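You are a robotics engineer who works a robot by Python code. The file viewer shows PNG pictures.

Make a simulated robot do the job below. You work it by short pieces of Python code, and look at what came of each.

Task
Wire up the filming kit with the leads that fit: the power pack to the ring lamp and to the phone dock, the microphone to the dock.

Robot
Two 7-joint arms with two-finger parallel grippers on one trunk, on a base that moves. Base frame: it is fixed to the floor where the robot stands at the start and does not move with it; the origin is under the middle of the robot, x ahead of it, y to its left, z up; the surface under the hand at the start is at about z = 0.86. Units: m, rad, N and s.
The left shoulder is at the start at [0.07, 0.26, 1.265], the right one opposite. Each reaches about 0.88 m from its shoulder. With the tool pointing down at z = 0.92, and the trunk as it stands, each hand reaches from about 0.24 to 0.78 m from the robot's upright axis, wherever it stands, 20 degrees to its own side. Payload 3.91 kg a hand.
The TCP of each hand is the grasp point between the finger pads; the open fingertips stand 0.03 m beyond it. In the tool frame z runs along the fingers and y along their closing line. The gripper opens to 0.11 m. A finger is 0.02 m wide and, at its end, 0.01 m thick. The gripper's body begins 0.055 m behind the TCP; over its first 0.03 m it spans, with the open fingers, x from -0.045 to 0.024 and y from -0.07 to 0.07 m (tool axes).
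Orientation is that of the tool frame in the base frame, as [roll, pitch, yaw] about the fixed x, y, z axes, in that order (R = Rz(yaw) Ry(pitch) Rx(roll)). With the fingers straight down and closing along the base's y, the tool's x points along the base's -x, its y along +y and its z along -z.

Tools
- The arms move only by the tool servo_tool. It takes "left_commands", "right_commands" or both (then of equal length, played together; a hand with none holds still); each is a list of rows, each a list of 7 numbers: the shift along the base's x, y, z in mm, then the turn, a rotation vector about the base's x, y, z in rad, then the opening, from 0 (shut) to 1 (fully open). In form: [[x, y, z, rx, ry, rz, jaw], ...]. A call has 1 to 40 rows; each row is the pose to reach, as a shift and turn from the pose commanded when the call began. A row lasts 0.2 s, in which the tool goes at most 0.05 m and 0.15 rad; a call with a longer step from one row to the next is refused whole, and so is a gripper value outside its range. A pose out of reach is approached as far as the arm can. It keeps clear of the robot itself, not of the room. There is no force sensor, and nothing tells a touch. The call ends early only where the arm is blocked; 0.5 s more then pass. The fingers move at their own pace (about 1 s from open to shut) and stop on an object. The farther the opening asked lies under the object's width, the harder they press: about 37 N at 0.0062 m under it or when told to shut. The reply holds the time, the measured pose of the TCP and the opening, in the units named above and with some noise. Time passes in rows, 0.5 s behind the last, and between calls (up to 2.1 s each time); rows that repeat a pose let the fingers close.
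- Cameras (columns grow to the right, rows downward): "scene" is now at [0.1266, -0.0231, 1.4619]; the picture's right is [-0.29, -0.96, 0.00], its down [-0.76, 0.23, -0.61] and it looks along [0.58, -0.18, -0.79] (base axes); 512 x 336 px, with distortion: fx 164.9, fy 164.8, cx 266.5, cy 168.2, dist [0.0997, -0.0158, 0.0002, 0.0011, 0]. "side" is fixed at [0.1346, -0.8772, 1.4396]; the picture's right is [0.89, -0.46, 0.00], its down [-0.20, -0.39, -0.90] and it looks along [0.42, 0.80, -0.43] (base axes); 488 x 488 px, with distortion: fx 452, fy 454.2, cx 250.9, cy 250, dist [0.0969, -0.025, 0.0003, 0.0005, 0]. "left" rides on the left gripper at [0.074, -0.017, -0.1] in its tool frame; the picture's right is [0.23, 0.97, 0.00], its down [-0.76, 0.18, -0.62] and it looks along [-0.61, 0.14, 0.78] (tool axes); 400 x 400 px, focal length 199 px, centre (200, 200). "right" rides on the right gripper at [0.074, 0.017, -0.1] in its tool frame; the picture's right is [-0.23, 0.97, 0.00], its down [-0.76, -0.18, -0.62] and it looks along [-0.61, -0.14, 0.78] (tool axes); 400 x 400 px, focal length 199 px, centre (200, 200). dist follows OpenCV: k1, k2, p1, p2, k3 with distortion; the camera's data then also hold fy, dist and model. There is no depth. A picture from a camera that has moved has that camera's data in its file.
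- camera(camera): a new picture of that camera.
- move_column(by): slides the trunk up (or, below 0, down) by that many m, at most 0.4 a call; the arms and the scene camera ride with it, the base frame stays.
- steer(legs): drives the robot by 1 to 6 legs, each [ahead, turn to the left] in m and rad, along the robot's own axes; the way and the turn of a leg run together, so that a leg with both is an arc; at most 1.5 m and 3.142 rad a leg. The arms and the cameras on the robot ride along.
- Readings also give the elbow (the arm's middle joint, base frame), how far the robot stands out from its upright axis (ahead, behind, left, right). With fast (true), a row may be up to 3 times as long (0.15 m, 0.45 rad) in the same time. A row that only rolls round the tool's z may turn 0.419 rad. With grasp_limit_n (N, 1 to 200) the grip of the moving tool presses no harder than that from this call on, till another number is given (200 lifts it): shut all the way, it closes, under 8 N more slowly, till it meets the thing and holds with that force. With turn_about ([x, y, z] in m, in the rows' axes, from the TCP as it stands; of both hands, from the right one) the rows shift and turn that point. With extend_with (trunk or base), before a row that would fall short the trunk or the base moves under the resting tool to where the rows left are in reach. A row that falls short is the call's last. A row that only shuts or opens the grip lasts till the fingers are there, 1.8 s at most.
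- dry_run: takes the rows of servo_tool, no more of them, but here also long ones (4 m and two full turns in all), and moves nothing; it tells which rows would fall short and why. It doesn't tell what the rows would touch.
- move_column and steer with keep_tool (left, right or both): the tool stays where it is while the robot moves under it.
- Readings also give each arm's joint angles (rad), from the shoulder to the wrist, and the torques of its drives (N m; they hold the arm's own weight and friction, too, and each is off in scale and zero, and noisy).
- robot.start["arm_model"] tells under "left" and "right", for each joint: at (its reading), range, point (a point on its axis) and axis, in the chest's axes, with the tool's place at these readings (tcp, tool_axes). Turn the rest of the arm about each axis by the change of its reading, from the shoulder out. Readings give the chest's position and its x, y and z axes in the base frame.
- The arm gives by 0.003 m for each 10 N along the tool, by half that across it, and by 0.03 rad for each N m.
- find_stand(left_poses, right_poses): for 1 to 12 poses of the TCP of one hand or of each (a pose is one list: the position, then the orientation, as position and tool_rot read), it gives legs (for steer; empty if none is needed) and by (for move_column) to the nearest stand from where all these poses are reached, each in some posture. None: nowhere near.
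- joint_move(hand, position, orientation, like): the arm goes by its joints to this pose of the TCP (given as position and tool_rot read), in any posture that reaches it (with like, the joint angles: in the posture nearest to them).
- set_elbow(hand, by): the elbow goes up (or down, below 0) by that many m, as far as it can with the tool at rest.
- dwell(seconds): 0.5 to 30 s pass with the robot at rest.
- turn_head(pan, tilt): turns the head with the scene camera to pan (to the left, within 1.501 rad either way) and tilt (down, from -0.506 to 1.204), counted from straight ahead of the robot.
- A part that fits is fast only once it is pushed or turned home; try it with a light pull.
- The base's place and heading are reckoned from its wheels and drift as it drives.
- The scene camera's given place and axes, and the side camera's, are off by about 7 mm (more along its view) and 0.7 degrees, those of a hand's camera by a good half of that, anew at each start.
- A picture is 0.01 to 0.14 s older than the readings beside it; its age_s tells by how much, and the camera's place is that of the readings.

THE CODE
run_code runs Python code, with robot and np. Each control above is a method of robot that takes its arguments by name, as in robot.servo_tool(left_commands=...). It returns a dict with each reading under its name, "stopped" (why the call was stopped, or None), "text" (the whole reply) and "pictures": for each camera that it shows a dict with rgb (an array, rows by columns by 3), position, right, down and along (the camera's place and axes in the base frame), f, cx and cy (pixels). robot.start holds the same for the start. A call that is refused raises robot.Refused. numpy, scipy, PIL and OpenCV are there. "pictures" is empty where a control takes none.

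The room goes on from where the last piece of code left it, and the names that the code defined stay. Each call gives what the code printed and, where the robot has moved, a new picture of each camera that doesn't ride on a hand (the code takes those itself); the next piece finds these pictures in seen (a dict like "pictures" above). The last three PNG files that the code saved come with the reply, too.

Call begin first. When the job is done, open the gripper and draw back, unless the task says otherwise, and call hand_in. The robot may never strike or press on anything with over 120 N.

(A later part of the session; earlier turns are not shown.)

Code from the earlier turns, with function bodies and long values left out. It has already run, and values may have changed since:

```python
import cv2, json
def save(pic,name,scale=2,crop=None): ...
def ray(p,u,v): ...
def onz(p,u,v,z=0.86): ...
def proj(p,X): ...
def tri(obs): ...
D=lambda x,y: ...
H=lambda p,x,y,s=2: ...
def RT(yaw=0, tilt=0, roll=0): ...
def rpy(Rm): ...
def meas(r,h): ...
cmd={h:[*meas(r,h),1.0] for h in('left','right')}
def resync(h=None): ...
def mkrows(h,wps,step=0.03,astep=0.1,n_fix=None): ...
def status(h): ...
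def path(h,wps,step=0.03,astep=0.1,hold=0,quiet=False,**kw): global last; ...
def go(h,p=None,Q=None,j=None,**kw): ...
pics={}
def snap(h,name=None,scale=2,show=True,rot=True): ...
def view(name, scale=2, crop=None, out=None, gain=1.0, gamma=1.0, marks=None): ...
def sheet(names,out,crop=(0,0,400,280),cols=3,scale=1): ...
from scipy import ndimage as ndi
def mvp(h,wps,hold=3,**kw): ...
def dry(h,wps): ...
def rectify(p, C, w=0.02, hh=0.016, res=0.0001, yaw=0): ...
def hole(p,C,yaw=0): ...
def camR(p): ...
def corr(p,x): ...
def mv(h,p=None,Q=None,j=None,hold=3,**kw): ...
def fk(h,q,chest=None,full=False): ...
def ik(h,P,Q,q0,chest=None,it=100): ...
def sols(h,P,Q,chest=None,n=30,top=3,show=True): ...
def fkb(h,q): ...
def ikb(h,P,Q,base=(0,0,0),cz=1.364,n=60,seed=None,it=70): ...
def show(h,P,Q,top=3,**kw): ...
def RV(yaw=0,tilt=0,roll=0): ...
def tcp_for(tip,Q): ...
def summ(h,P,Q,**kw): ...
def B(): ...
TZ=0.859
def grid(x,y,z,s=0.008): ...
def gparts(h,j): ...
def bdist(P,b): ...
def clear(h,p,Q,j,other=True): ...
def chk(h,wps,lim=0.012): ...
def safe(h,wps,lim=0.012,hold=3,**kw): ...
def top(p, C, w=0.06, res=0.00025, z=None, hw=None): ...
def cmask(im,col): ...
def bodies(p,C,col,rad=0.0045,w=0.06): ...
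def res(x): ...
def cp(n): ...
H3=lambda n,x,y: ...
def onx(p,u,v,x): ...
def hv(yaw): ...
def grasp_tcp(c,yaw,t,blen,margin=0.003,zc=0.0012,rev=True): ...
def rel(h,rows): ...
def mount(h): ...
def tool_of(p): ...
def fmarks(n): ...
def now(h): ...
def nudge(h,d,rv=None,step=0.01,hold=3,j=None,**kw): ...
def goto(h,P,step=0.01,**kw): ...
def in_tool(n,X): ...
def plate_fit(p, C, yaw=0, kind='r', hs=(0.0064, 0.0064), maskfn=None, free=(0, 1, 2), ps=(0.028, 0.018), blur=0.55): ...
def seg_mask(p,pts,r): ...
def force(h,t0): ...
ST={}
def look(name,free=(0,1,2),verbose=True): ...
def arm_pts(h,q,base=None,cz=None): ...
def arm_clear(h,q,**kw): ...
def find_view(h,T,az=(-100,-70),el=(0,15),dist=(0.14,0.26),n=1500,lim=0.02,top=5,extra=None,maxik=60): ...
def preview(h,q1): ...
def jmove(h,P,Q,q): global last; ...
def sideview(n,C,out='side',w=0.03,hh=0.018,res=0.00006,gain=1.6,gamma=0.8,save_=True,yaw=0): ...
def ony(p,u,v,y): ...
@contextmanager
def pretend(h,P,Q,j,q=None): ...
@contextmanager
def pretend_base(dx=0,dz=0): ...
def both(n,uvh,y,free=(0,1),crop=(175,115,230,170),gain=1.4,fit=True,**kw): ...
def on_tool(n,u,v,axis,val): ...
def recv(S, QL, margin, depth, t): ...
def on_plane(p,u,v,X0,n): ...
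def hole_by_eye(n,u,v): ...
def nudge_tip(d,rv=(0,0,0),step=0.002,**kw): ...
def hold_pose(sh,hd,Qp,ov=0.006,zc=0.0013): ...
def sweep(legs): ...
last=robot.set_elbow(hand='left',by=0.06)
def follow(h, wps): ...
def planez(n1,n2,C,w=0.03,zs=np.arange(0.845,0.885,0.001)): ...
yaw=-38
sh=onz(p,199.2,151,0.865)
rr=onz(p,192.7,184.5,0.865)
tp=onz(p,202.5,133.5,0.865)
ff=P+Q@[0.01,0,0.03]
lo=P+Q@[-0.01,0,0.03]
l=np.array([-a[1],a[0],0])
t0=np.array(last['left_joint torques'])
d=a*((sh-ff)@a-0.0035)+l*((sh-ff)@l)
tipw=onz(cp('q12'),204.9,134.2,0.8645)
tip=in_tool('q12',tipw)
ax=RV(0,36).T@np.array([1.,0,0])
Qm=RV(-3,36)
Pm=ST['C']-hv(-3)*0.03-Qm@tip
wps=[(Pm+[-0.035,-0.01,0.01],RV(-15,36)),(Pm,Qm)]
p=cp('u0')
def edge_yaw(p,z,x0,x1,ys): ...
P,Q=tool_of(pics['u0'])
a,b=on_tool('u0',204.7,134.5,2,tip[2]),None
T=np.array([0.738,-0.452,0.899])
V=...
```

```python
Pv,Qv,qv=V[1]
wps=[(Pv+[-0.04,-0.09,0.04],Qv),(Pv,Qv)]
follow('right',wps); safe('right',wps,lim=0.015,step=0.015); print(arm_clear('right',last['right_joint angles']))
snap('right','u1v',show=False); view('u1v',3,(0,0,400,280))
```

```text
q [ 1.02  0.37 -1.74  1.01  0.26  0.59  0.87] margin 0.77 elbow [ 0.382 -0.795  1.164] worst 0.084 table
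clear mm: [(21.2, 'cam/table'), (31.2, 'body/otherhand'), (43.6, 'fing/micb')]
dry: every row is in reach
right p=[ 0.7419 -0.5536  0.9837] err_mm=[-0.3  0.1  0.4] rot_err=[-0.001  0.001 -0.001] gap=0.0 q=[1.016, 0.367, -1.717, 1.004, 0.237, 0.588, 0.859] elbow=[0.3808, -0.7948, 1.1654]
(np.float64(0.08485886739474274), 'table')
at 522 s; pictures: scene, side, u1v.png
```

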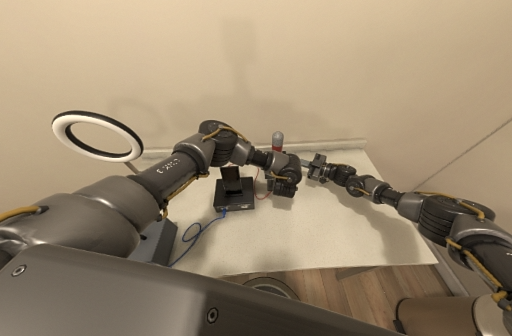

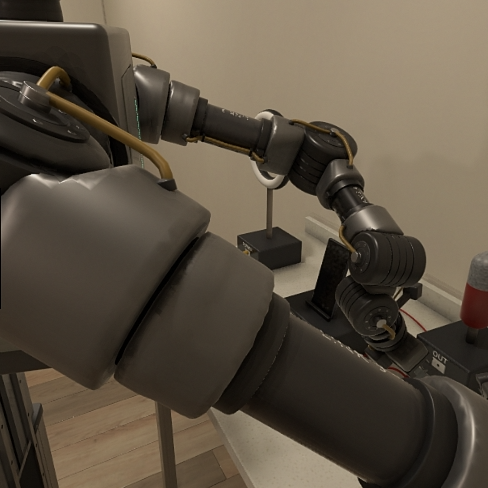

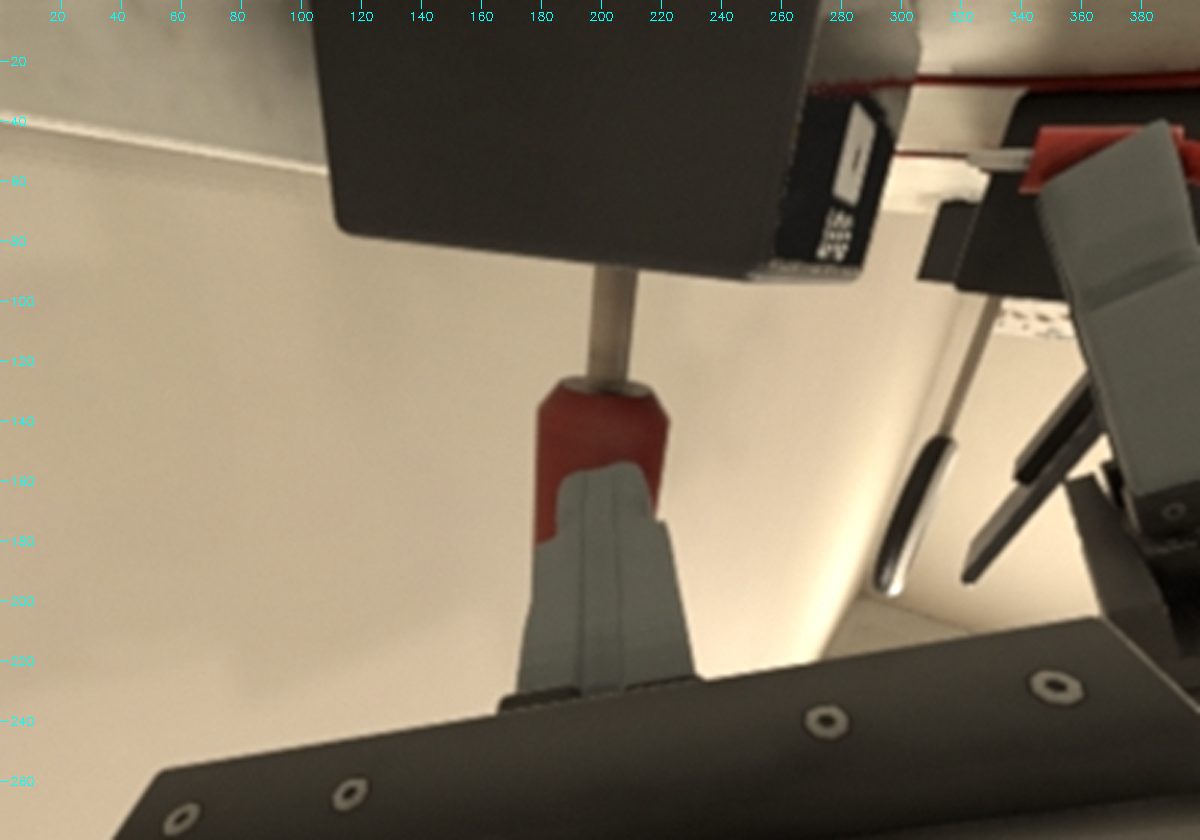

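```python
print('hole',tri([(cp('u0'),208.7,97),(cp('u1v'),285.2,51.5)]),'tip',tri([(cp('u0'),204.9,134.2),(cp('u1v'),321.5,52)]),'shoulder',tri([(cp('u0'),201.3,152),(cp('u1v'),343.5,53)]))
Hh_,_=tri([(cp('u0'),208.7,97),(cp('u1v'),285.2,51.5)]); Tt,_=tri([(cp('u0'),204.9,134.2),(cp('u1v'),321.5,52)])
ST['tip']=in_tool('u0',Tt); print(ST['tip'])
d=Hh_-hv(-2.2)*0.008-Tt; print(d)
nudge_tip(d,rv=(0,0,np.radians(0.8)),step=0.005); ST['t0']=np.array(last['left_joint torques'])
UV=(285.2,51.5); KW=dict(fit=False,crop=(178,105,233,160),gain=1.2)
both('u2',UV,Hh_[1],**KW)
```

```text
hole (array([ 0.7401, -0.4498,  0.8994]), [array([ 0.3, -0.9]), array([ 0.8, -0.4])]) tip (array([ 0.713 , -0.4505,  0.8993]), [array([ 0.4, -1.5]), array([ 1.8, -0.5])]) shoulder (array([ 0.699 , -0.4493,  0.8996]), [array([ 0.2, -1.2]), array([ 1.5, -0.3])])
[0.0227 0.0001 0.045 ]
[0.0191 0.0009 0.0001]
u2 tip [ 0.7327 -0.4494  0.8999] cmd [ 0.6873 -0.4475  0.9248] F [0. 0. 0.]
at 523 s; pictures: scene, side, u2.png
```

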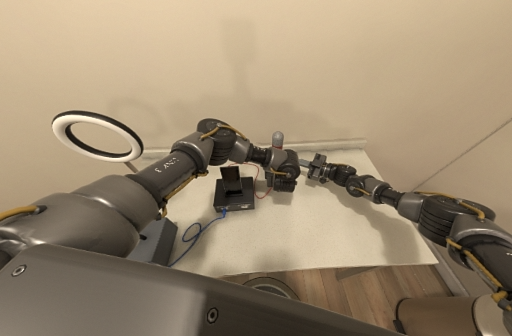

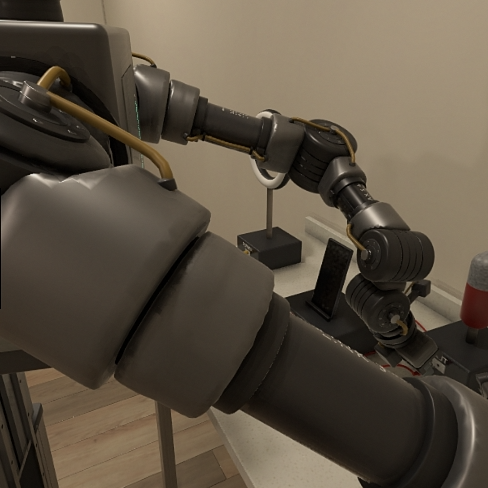

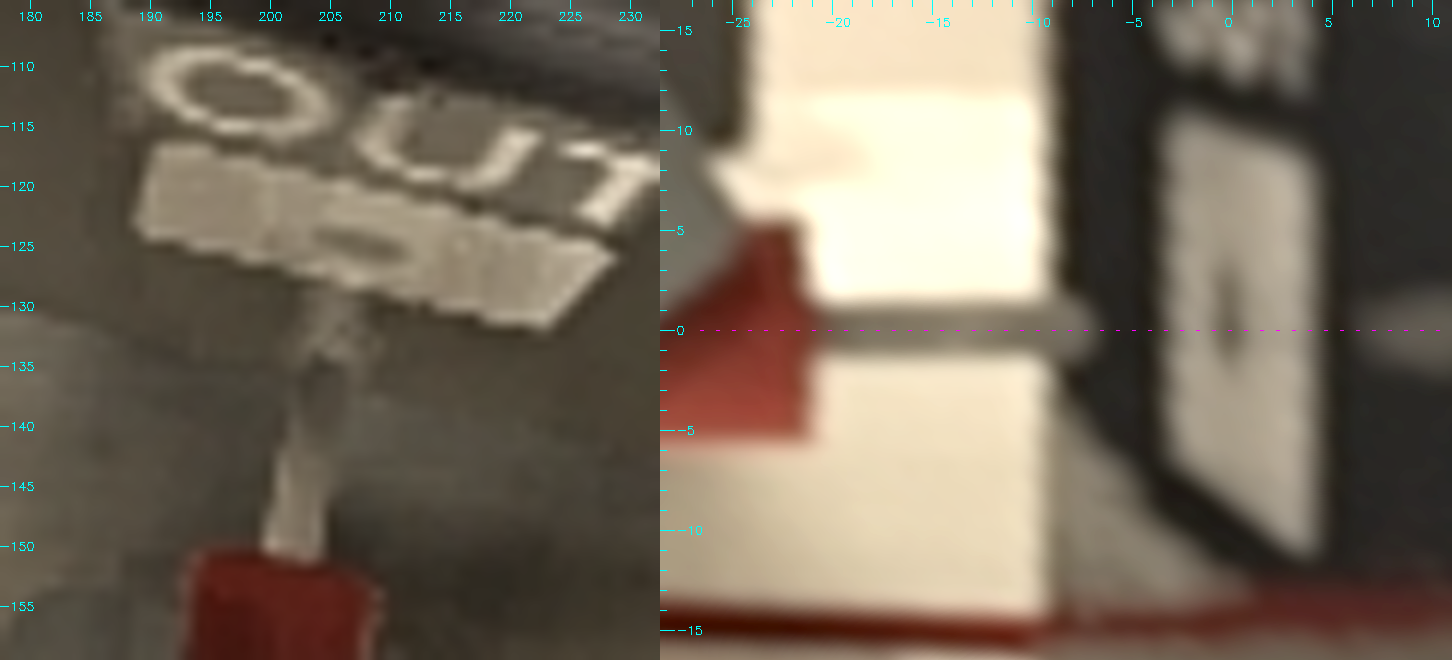

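```python
A_=hv(-2.2)
nudge_tip(A_*0.005+[0,-0.0003,0.0003],step=0.002); both('u3',UV,Hh_[1],**KW)
```

```text
u3 tip [ 0.7382 -0.4507  0.9006] cmd [ 0.6923 -0.448   0.9251] F [ 0.9 -0.   0.5]
at 524 s; pictures: scene, side, u3.png
```

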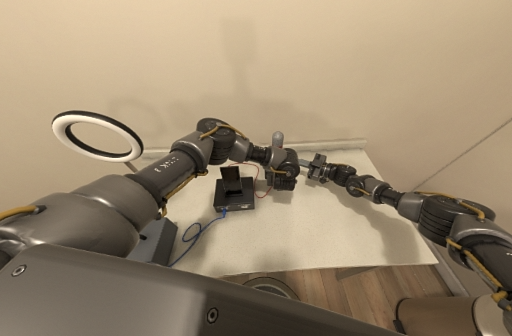

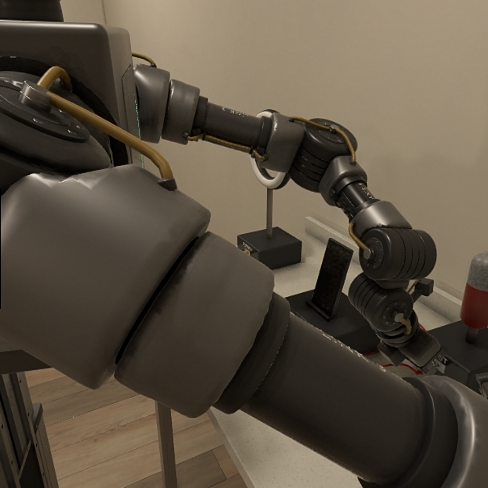

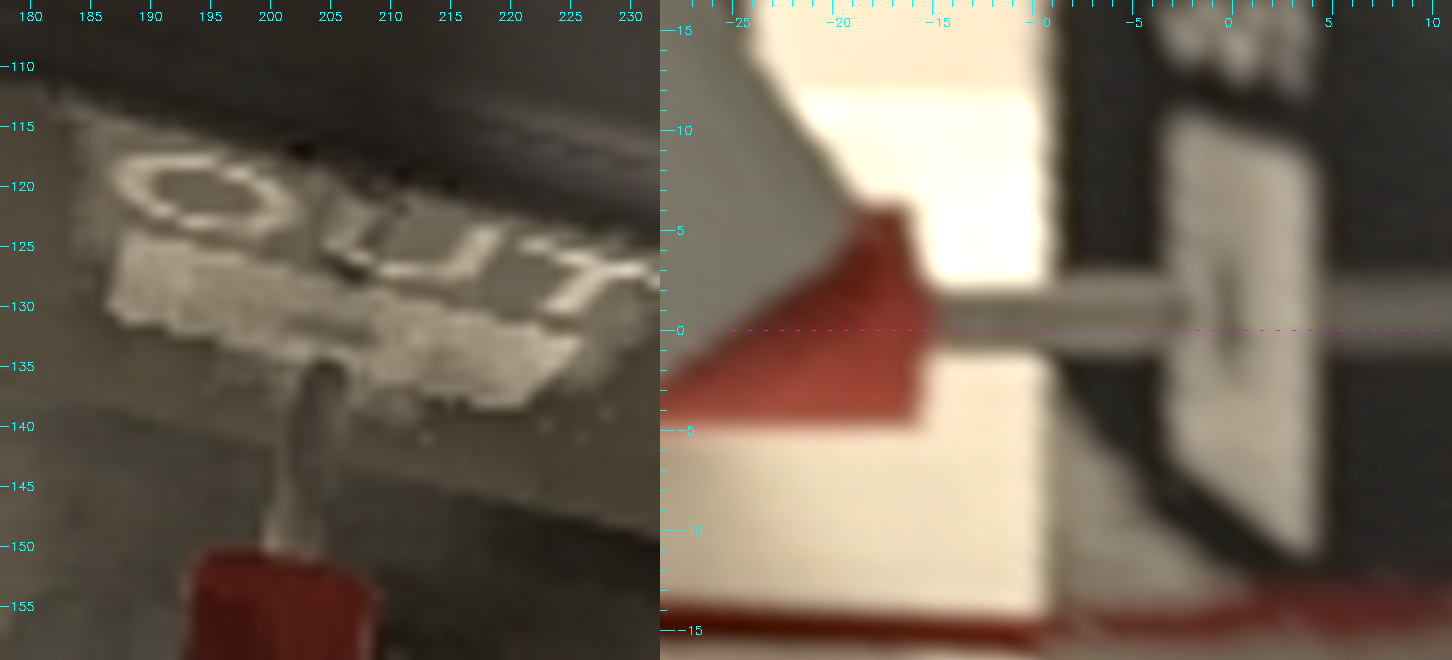

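```python
nudge_tip(A_*0.003+[0,0,-0.0002],step=0.001); F=force('left',ST['t0']); print(F.round(1))
if F[0]<5:
    nudge_tip(A_*0.003,step=0.001)
both('u4',UV,Hh_[1],**KW)
```

```text
[ 1.5 -0.3 -0.6]
u4 tip [ 0.7438 -0.4493  0.902 ] cmd [ 0.6983 -0.4482  0.9249] F [ 2.2 -0.9 -0.4]
at 527 s; pictures: scene, side, u4.png
```

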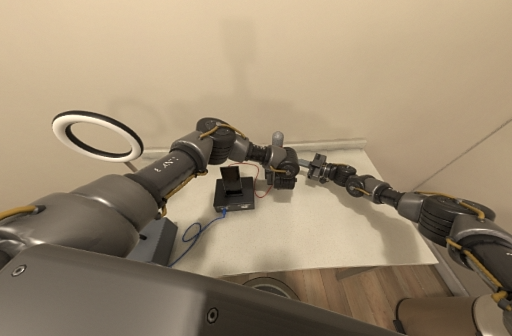

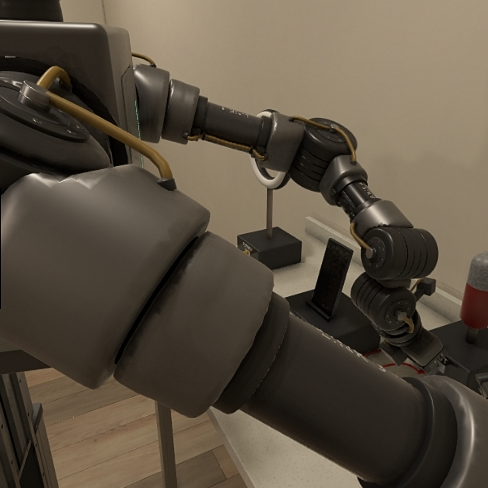

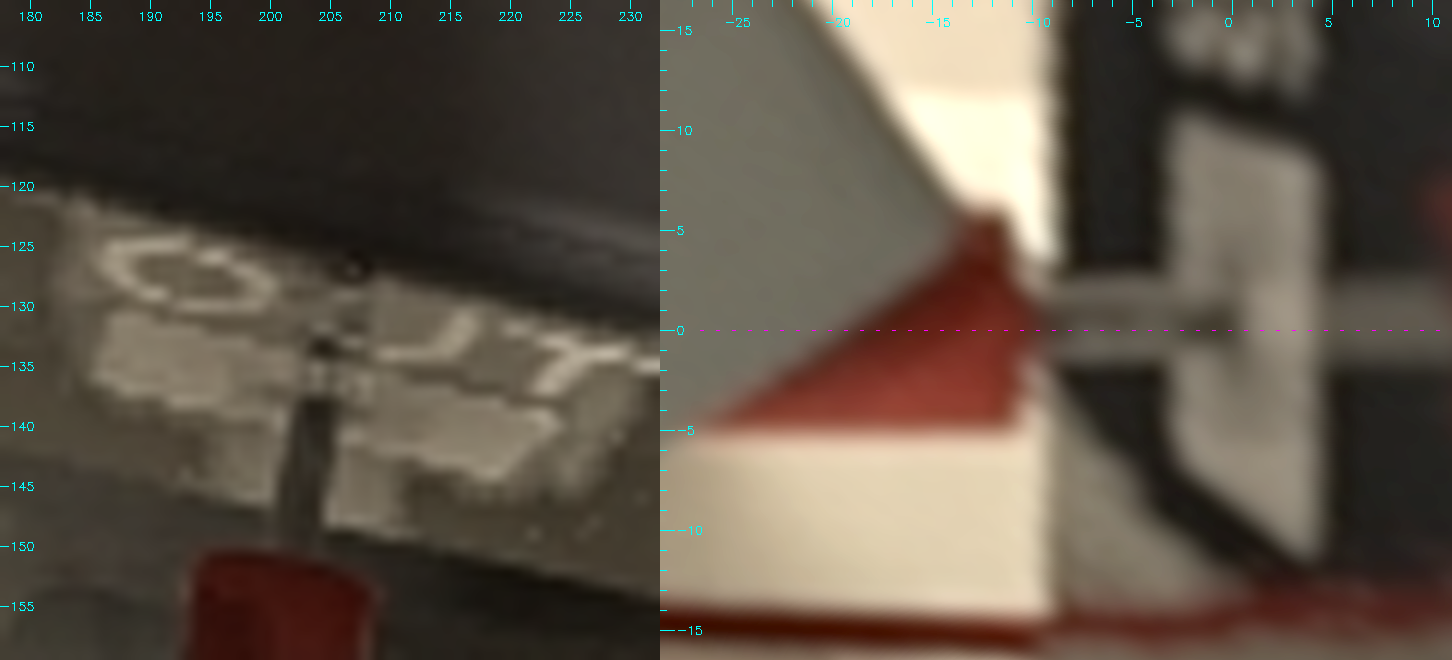

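```python
for k in range(5):
    nudge_tip(A_*0.002,step=0.001); F=force('left',ST['t0']); print(F.round(1))
    if F[0]>8: break
both('u5',UV,Hh_[1],**KW)
```

```text
[4.7 0.4 0.2]
[ 4.  -0.5  0.3]
[ 6.  -1.4  0.2]
[ 8.1 -2.   0.1]
u5 tip [ 0.7481 -0.4511  0.9012] cmd [ 0.7063 -0.4485  0.9249] F [ 8.1 -2.   0.1]
at 532 s; pictures: scene, side, u5.png
```

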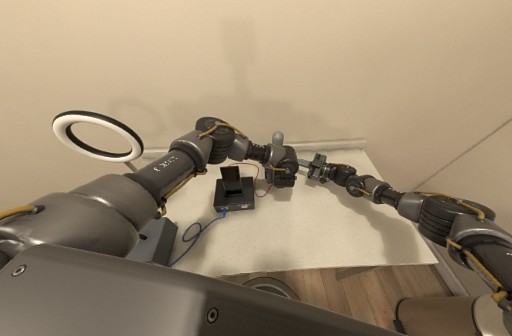

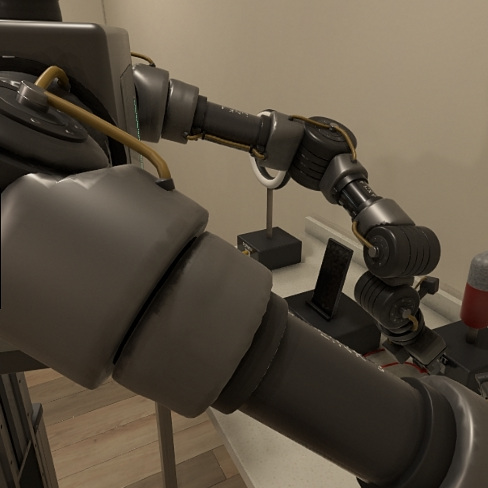

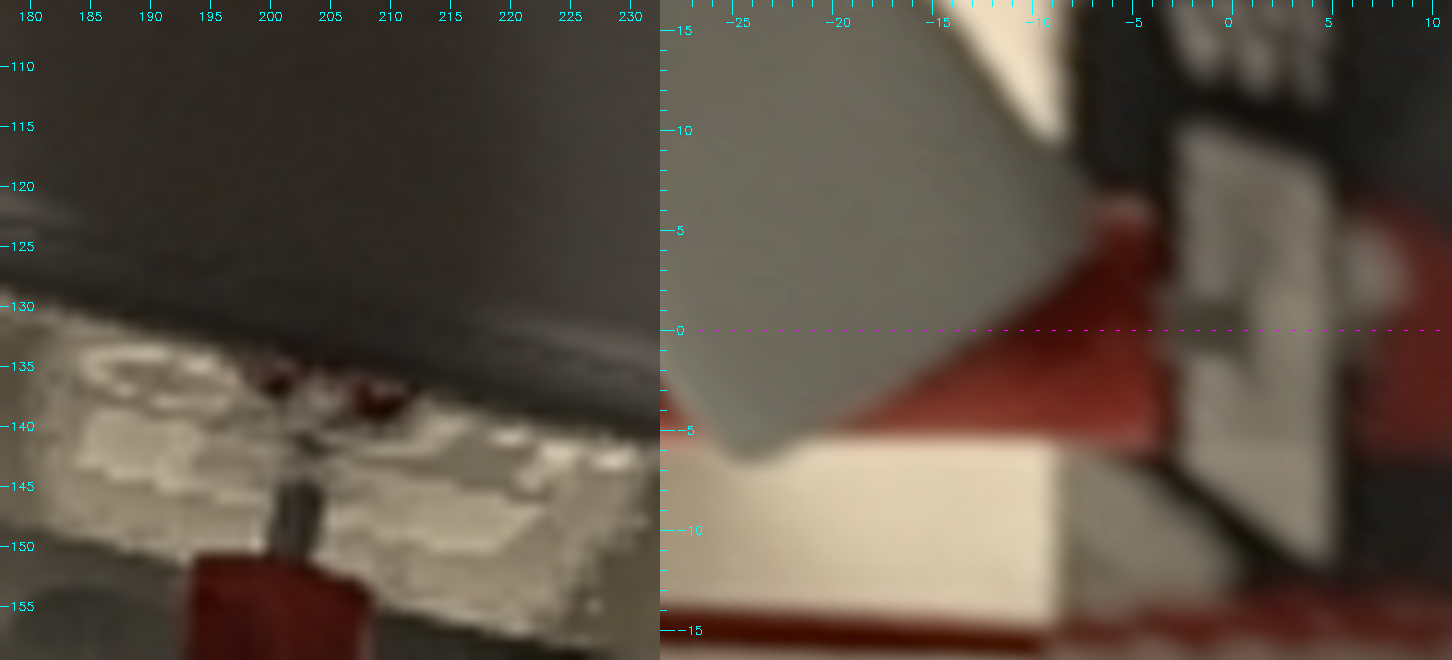

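```python
def shift(n1,n2,box):
    a=pics[n1]['rgb'].astype(np.float32).mean(2); b=pics[n2]['rgb'].astype(np.float32).mean(2); x0,y0,x1,y1=box
    f=lambda z:cv2.resize(z,None,fx=8,fy=8,interpolation=cv2.INTER_CUBIC)
    r=cv2.matchTemplate(f(b[y0-8:y1+8,x0-8:x1+8]),f(a[y0:y1,x0:x1]),cv2.TM_CCOEFF_NORMED); j,i=np.unravel_index(r.argmax(),r.shape); return (i/8-8,j/8-8,round(float(r.max()),2))
for k in range(2):
    nudge_tip(A_*0.0015,step=0.001); F=force('left',ST['t0']); print(F.round(1))
both('u6',UV,Hh_[1],**KW)
for n in('u3v','u4v','u5v','u6v'): print(n,shift('u2v',n,(100,60,130,90)))
```

```text
[ 9.4 -2.2  2.3]
[11.2 -3.5 -0.2]
u6 tip [ 0.7504 -0.451   0.9003] cmd [ 0.7093 -0.4486  0.9249] F [11.2 -3.5 -0.2]
u3v (np.float64(0.0), np.float64(0.0), 1.0)
u4v (np.float64(-0.25), np.float64(-0.125), 1.0)
u5v (np.float64(-0.75), np.float64(-0.875), 1.0)
u6v (np.float64(-1.125), np.float64(-1.25), 1.0)
at 534 s; pictures: scene, side, u6.png
```

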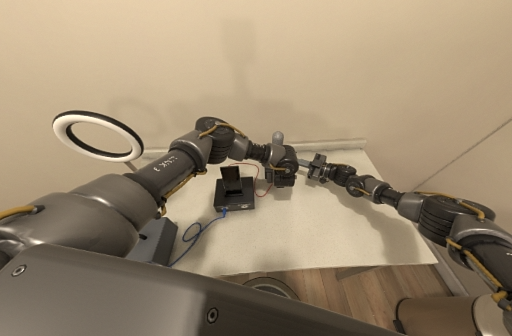

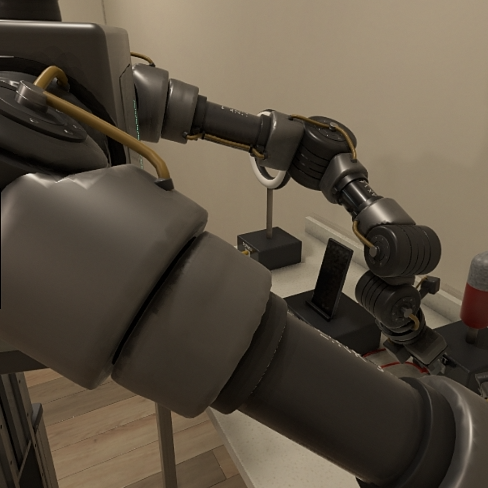

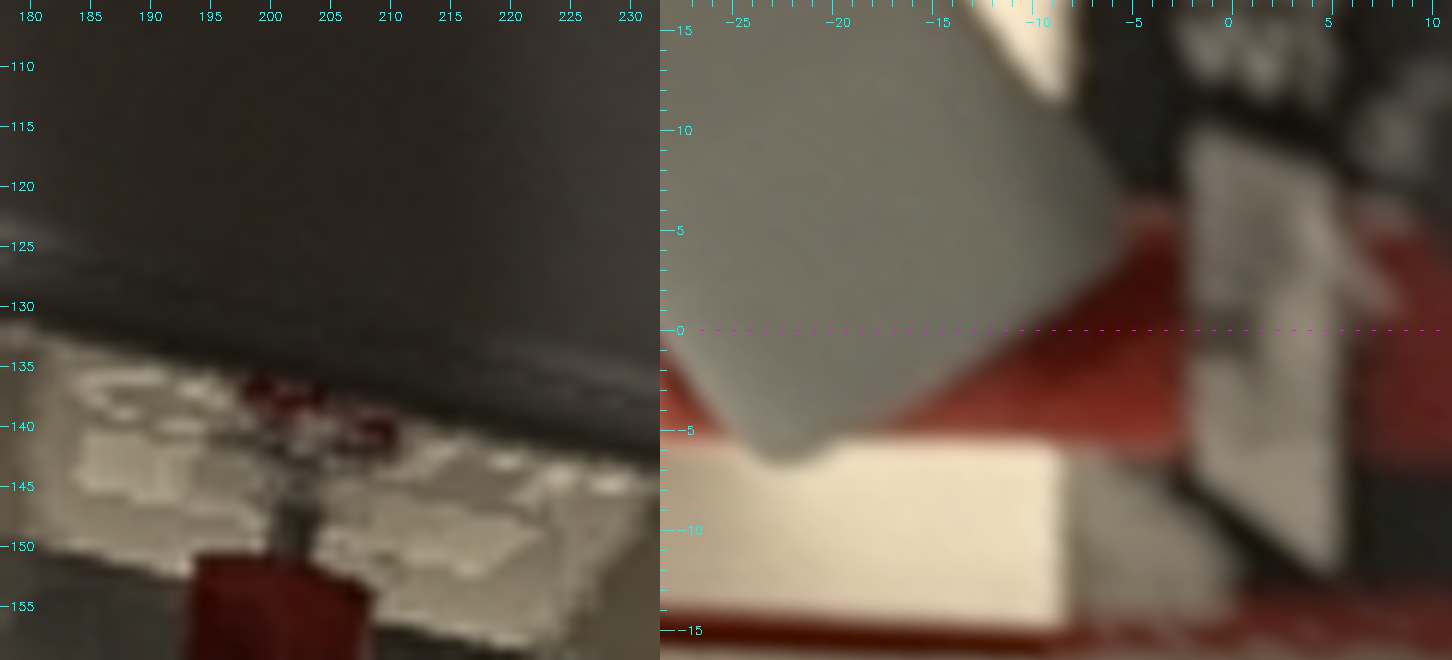

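```python
for k in range(2):
    nudge_tip(A_*0.0015+[0,0.0004,0],step=0.001); F=force('left',ST['t0']); print(F.round(1))
both('u7',UV,Hh_[1],**KW)
for n in('u7v',): print(n,shift('u2v',n,(100,60,130,90)),shift('u2v',n,(20,30,70,60)))
```

```text
[10.8 -2.1  0.4]
[10.9 -1.6  0.1]
u7 tip [ 0.7511 -0.451   0.8993] cmd [ 0.7123 -0.4479  0.9249] F [10.9 -1.6  0.1]
u7v (np.float64(-0.875), np.float64(-1.125), 1.0) (np.float64(0.25), np.float64(-1.0), 0.99)
at 536 s; pictures: scene, side, u7.png
```

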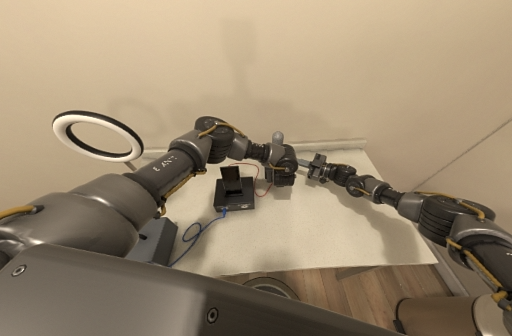

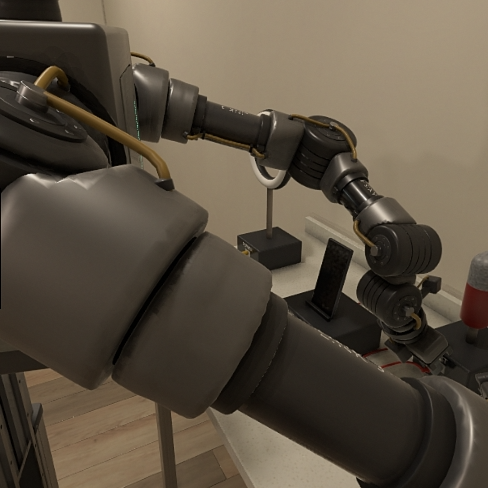

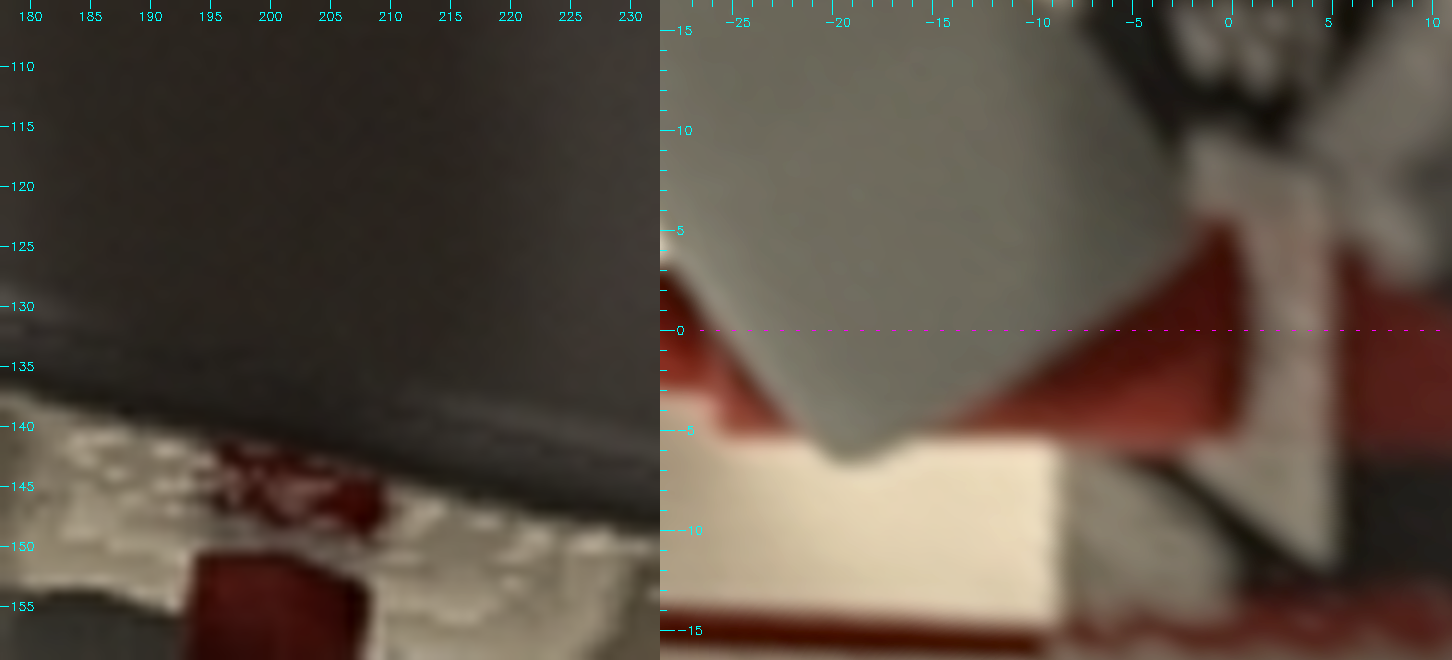

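```python
nudge_tip(A_*0.0015,step=0.001); print(force('left',ST['t0']).round(1)); both('u8',UV,Hh_[1],**KW)
nudge_tip(-A_*0.005,step=0.0015); F=force('left',ST['t0']); print(F.round(1),cmd['left'][0])
for k in range(4):
    if F[0]<-3: break
    nudge_tip(-A_*0.001,step=0.001); F=force('left',ST['t0']); print(F.round(1),cmd['left'][0])
both('u9',UV,Hh_[1],**KW)
print(shift('u2v','u9v',(100,60,130,90)), shift('u7','u8',(212,125,232,155)),shift('u7','u9',(212,125,232,155)))
```

```text
[11.2 -1.5  0.9]
u8 tip [ 0.7535 -0.4511  0.9002] cmd [ 0.7138 -0.448   0.9249] F [11.2 -1.5  0.9]
[ 3.1  1.6 -0.7] [ 0.7088 -0.4478  0.9249]
[-0.2  3.   0.5] [ 0.7078 -0.4478  0.9249]
[-1.5  3.9  2.6] [ 0.7068 -0.4477  0.9249]
[-1.3  3.1  1.8] [ 0.7058 -0.4477  0.9249]
[-5.1  2.4  1.6] [ 0.7048 -0.4476  0.9249]
u9 tip [ 0.7543 -0.452   0.9004] cmd [ 0.7048 -0.4476  0.9249] F [-5.1  2.4  1.6]
(np.float64(0.625), np.float64(1.5), 1.0) (np.float64(0.125), np.float64(1.75), 0.99) (np.float64(-0.25), np.float64(1.125), 0.99)
at 542 s; pictures: scene, side, u8.png, u9.png
```

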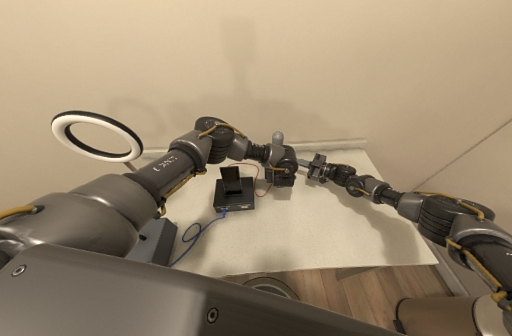

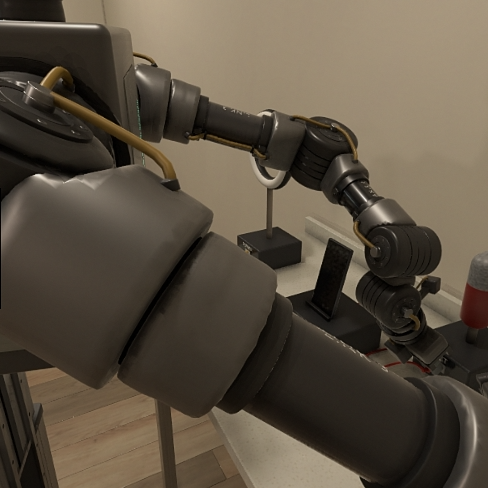

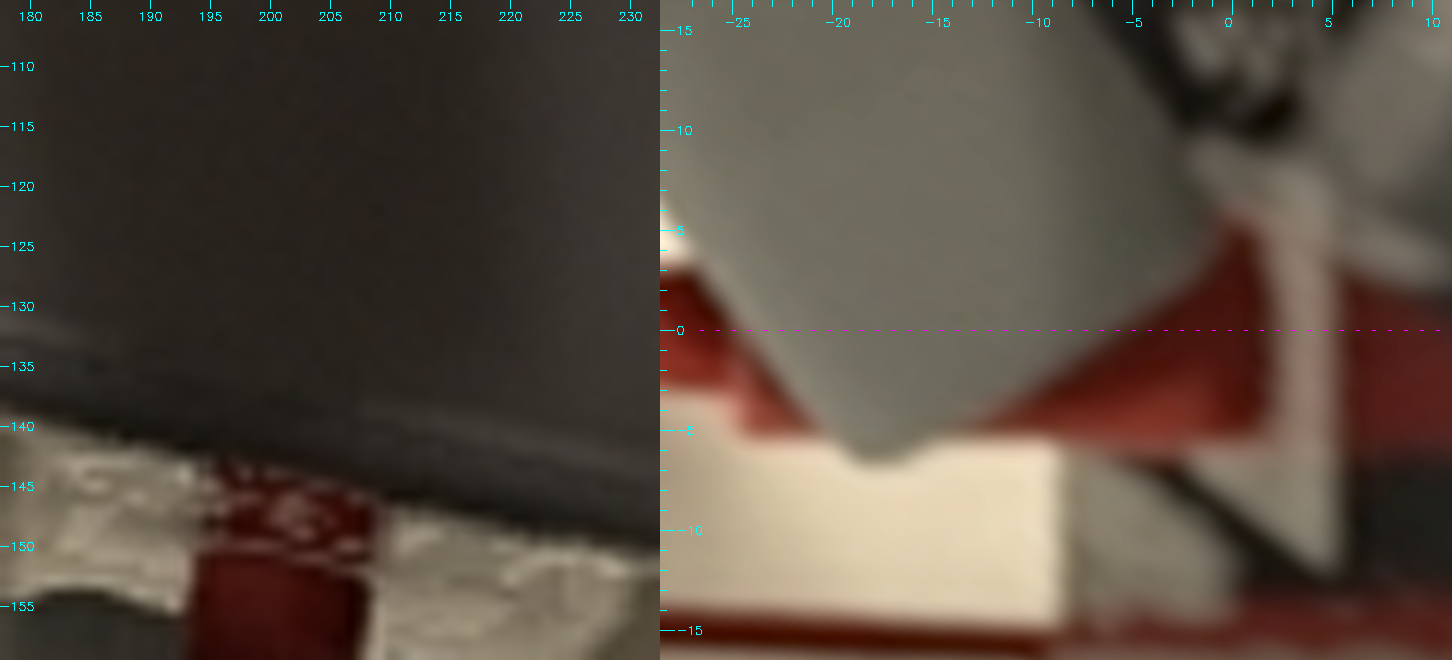

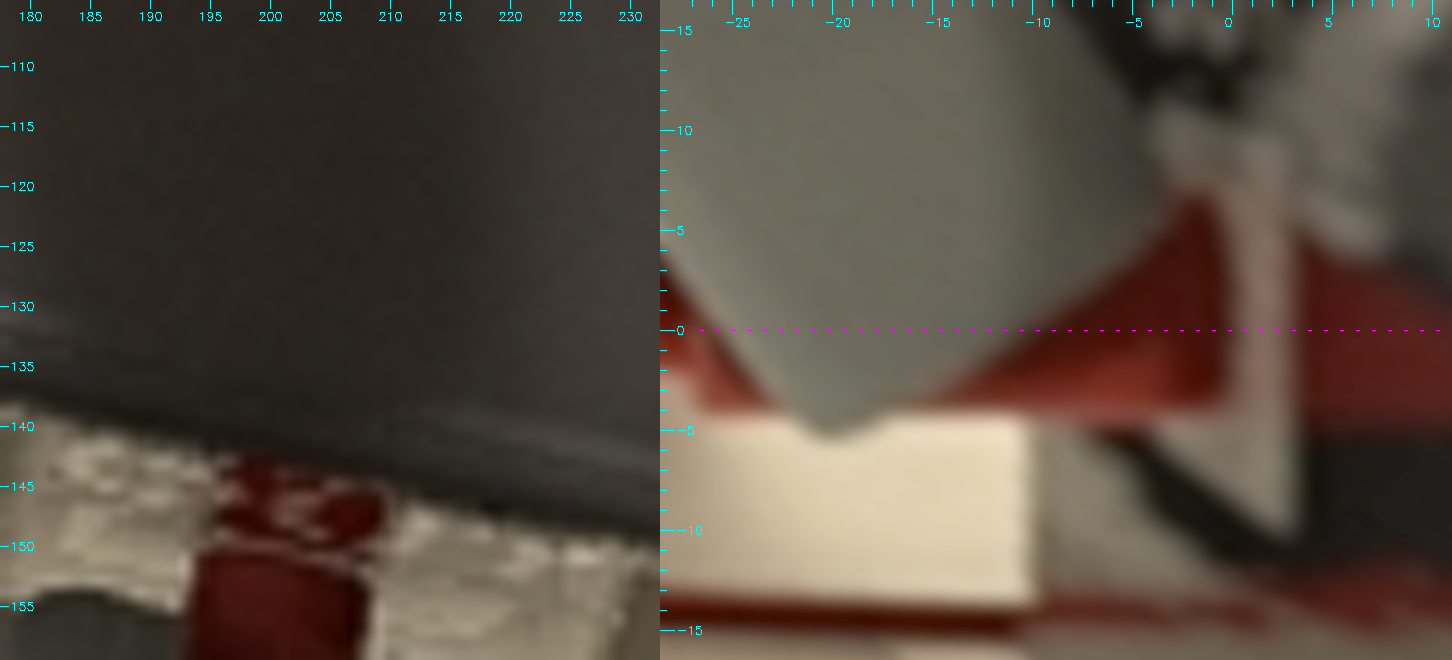

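```python
nudge_tip(A_*0.008+[0,-0.0003,0],step=0.0015); F=force('left',ST['t0']); print(F.round(1),cmd['left'][0])
for k in range(4):
    nudge_tip(A_*0.001,step=0.001); F=force('left',ST['t0']); snap('left','t',show=False); print(F.round(1),cmd['left'][0],shift('u7','t',(212,125,232,155)))
    if F[0]>14: break
both('u10',UV,Hh_[1],**KW)
print(shift('u2v','u10v',(100,60,130,90)))
```

```text
[ 9.7  0.2 -0.1] [ 0.7128 -0.4483  0.9249]
[12.8 -1.  -1.3] [ 0.7138 -0.4483  0.9249] (np.float64(0.0), np.float64(1.75), 0.98)
[14.4 -1.4 -1.1] [ 0.7148 -0.4483  0.9249] (np.float64(-0.125), np.float64(1.75), 0.99)
u10 tip [ 0.7544 -0.4516  0.8999] cmd [ 0.7148 -0.4483  0.9249] F [14.4 -1.4 -1.1]
(np.float64(-1.625), np.float64(-1.375), 1.0)
at 546 s; pictures: scene, side, u10.png
```

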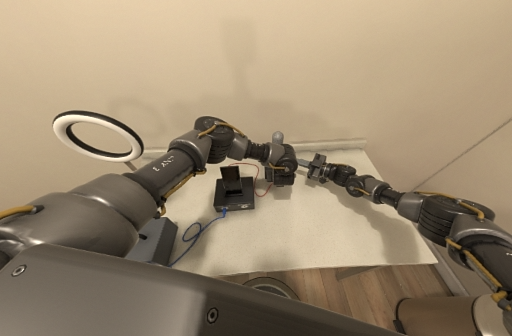

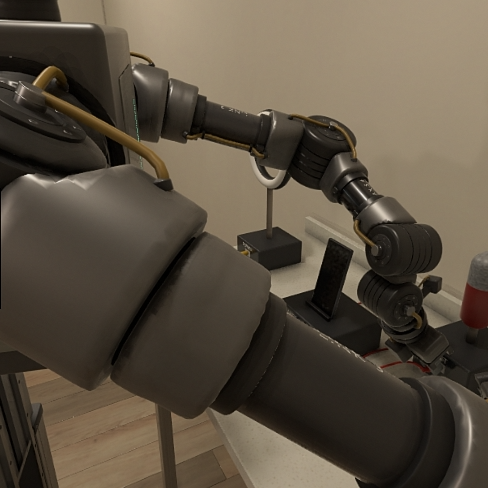

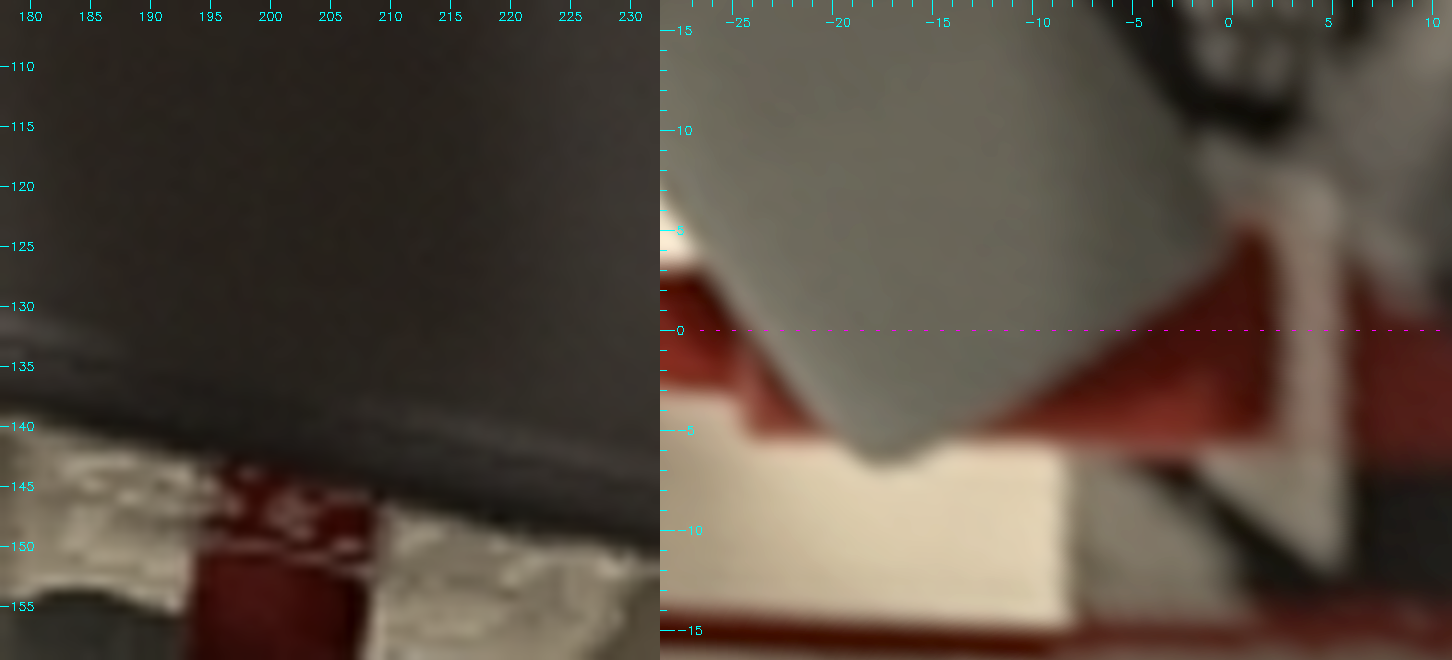

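```python
nudge_tip(-A_*0.0068+[0,-0.0005,0],step=0.0015); print(force('left',ST['t0']).round(1))
go('left',None,None,0.25,hold=2,quiet=True)
nudge('left',[-0.004,0,0.02],step=0.005); snap('left','u11',show=False)
nudge('left',[-0.02,0,0.035],step=0.01)
snap('right','u11v',show=False)
view('u11',8,(150,100,260,210)); sideview('u11v',ony(cp('u11v'),*UV,Hh_[1]),out='u11v',gain=1.2)
safe('right',[(Pv+[-0.04,-0.10,0.06],Qv)])
```

```text
[-0.1  4.4  2.9]
clear mm: [(29.7, 'cam/table'), (42.4, 'body/otherhand'), (56.9, 'fing/micb')]
dry: every row is in reach
right p=[ 0.7003 -0.6535  1.0435] err_mm=[-1.9  0.2  0.2] rot_err=[-0.001  0.003  0.001] gap=0.0 q=[1.112, 0.653, -1.73, 1.257, 0.209, 0.625, 0.895] elbow=[0.3305, -0.8828, 1.2149]
at 554 s; pictures: scene, side, u11.png, u11v.png
```

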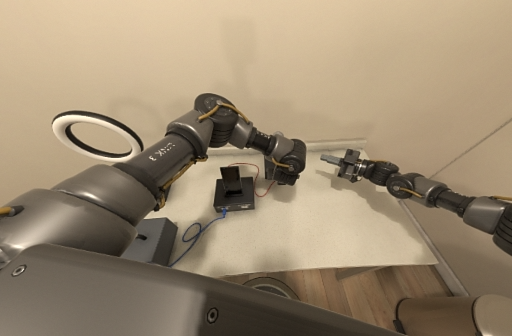

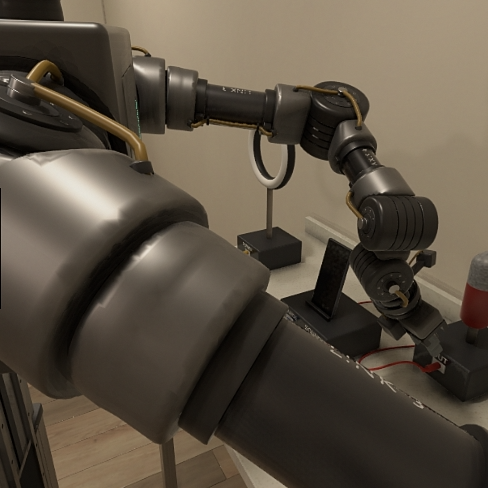

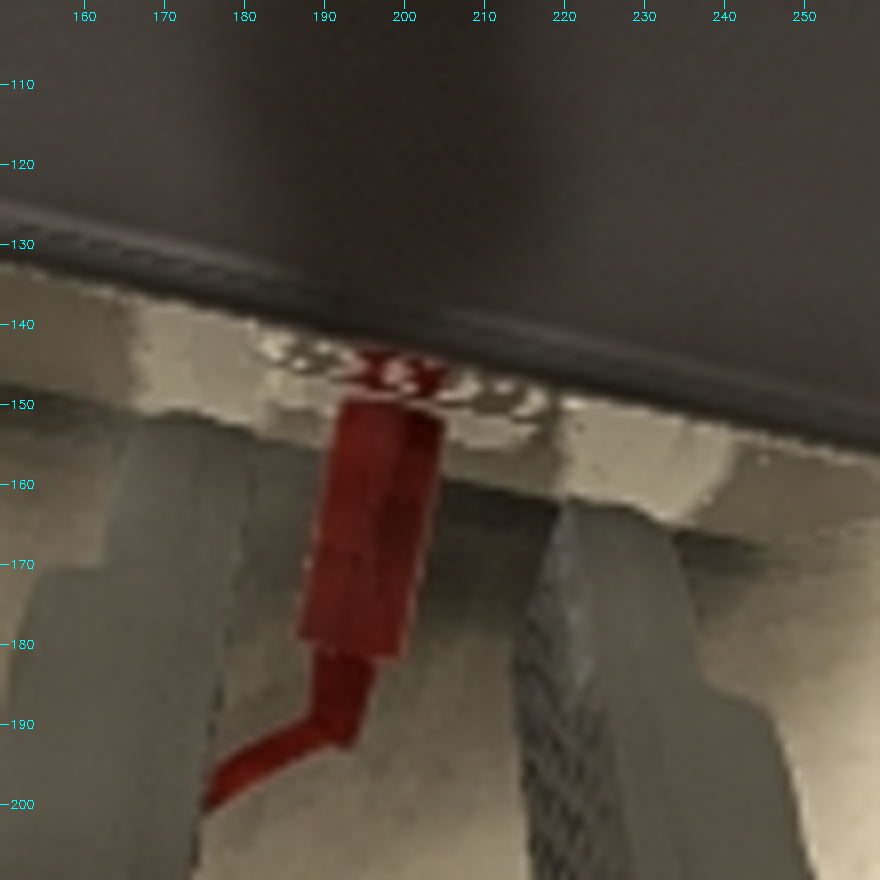

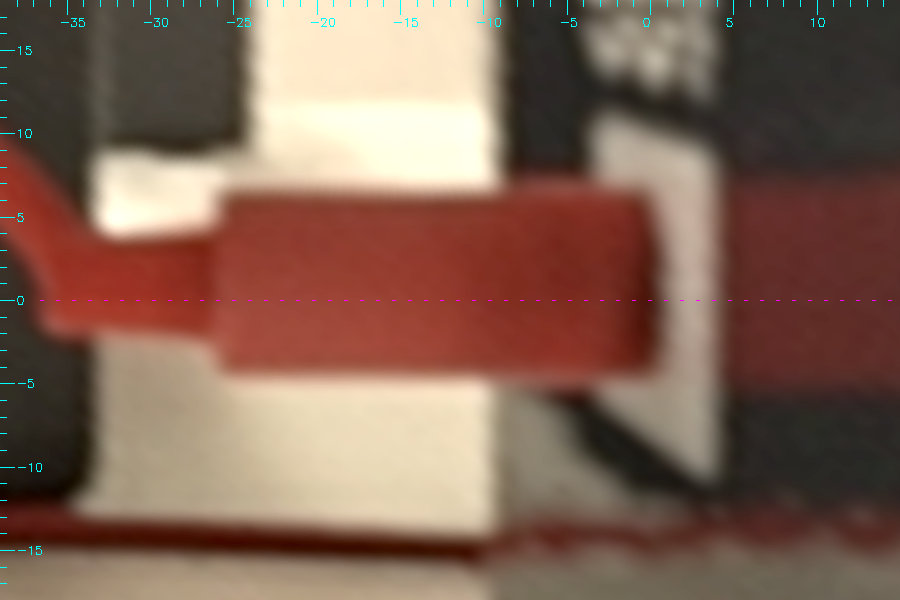

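```python
snap('left','u12',show=False); view('u12',3,(0,0,400,280))
snap('right','u12v',show=False); view('u12v',3,(100,0,400,280))
p=seen['side']; save(p,'sd.png',6,(330,280,488,410))
```

```text
at 554 s; pictures: u12.png, u12v.png, sd.png
```

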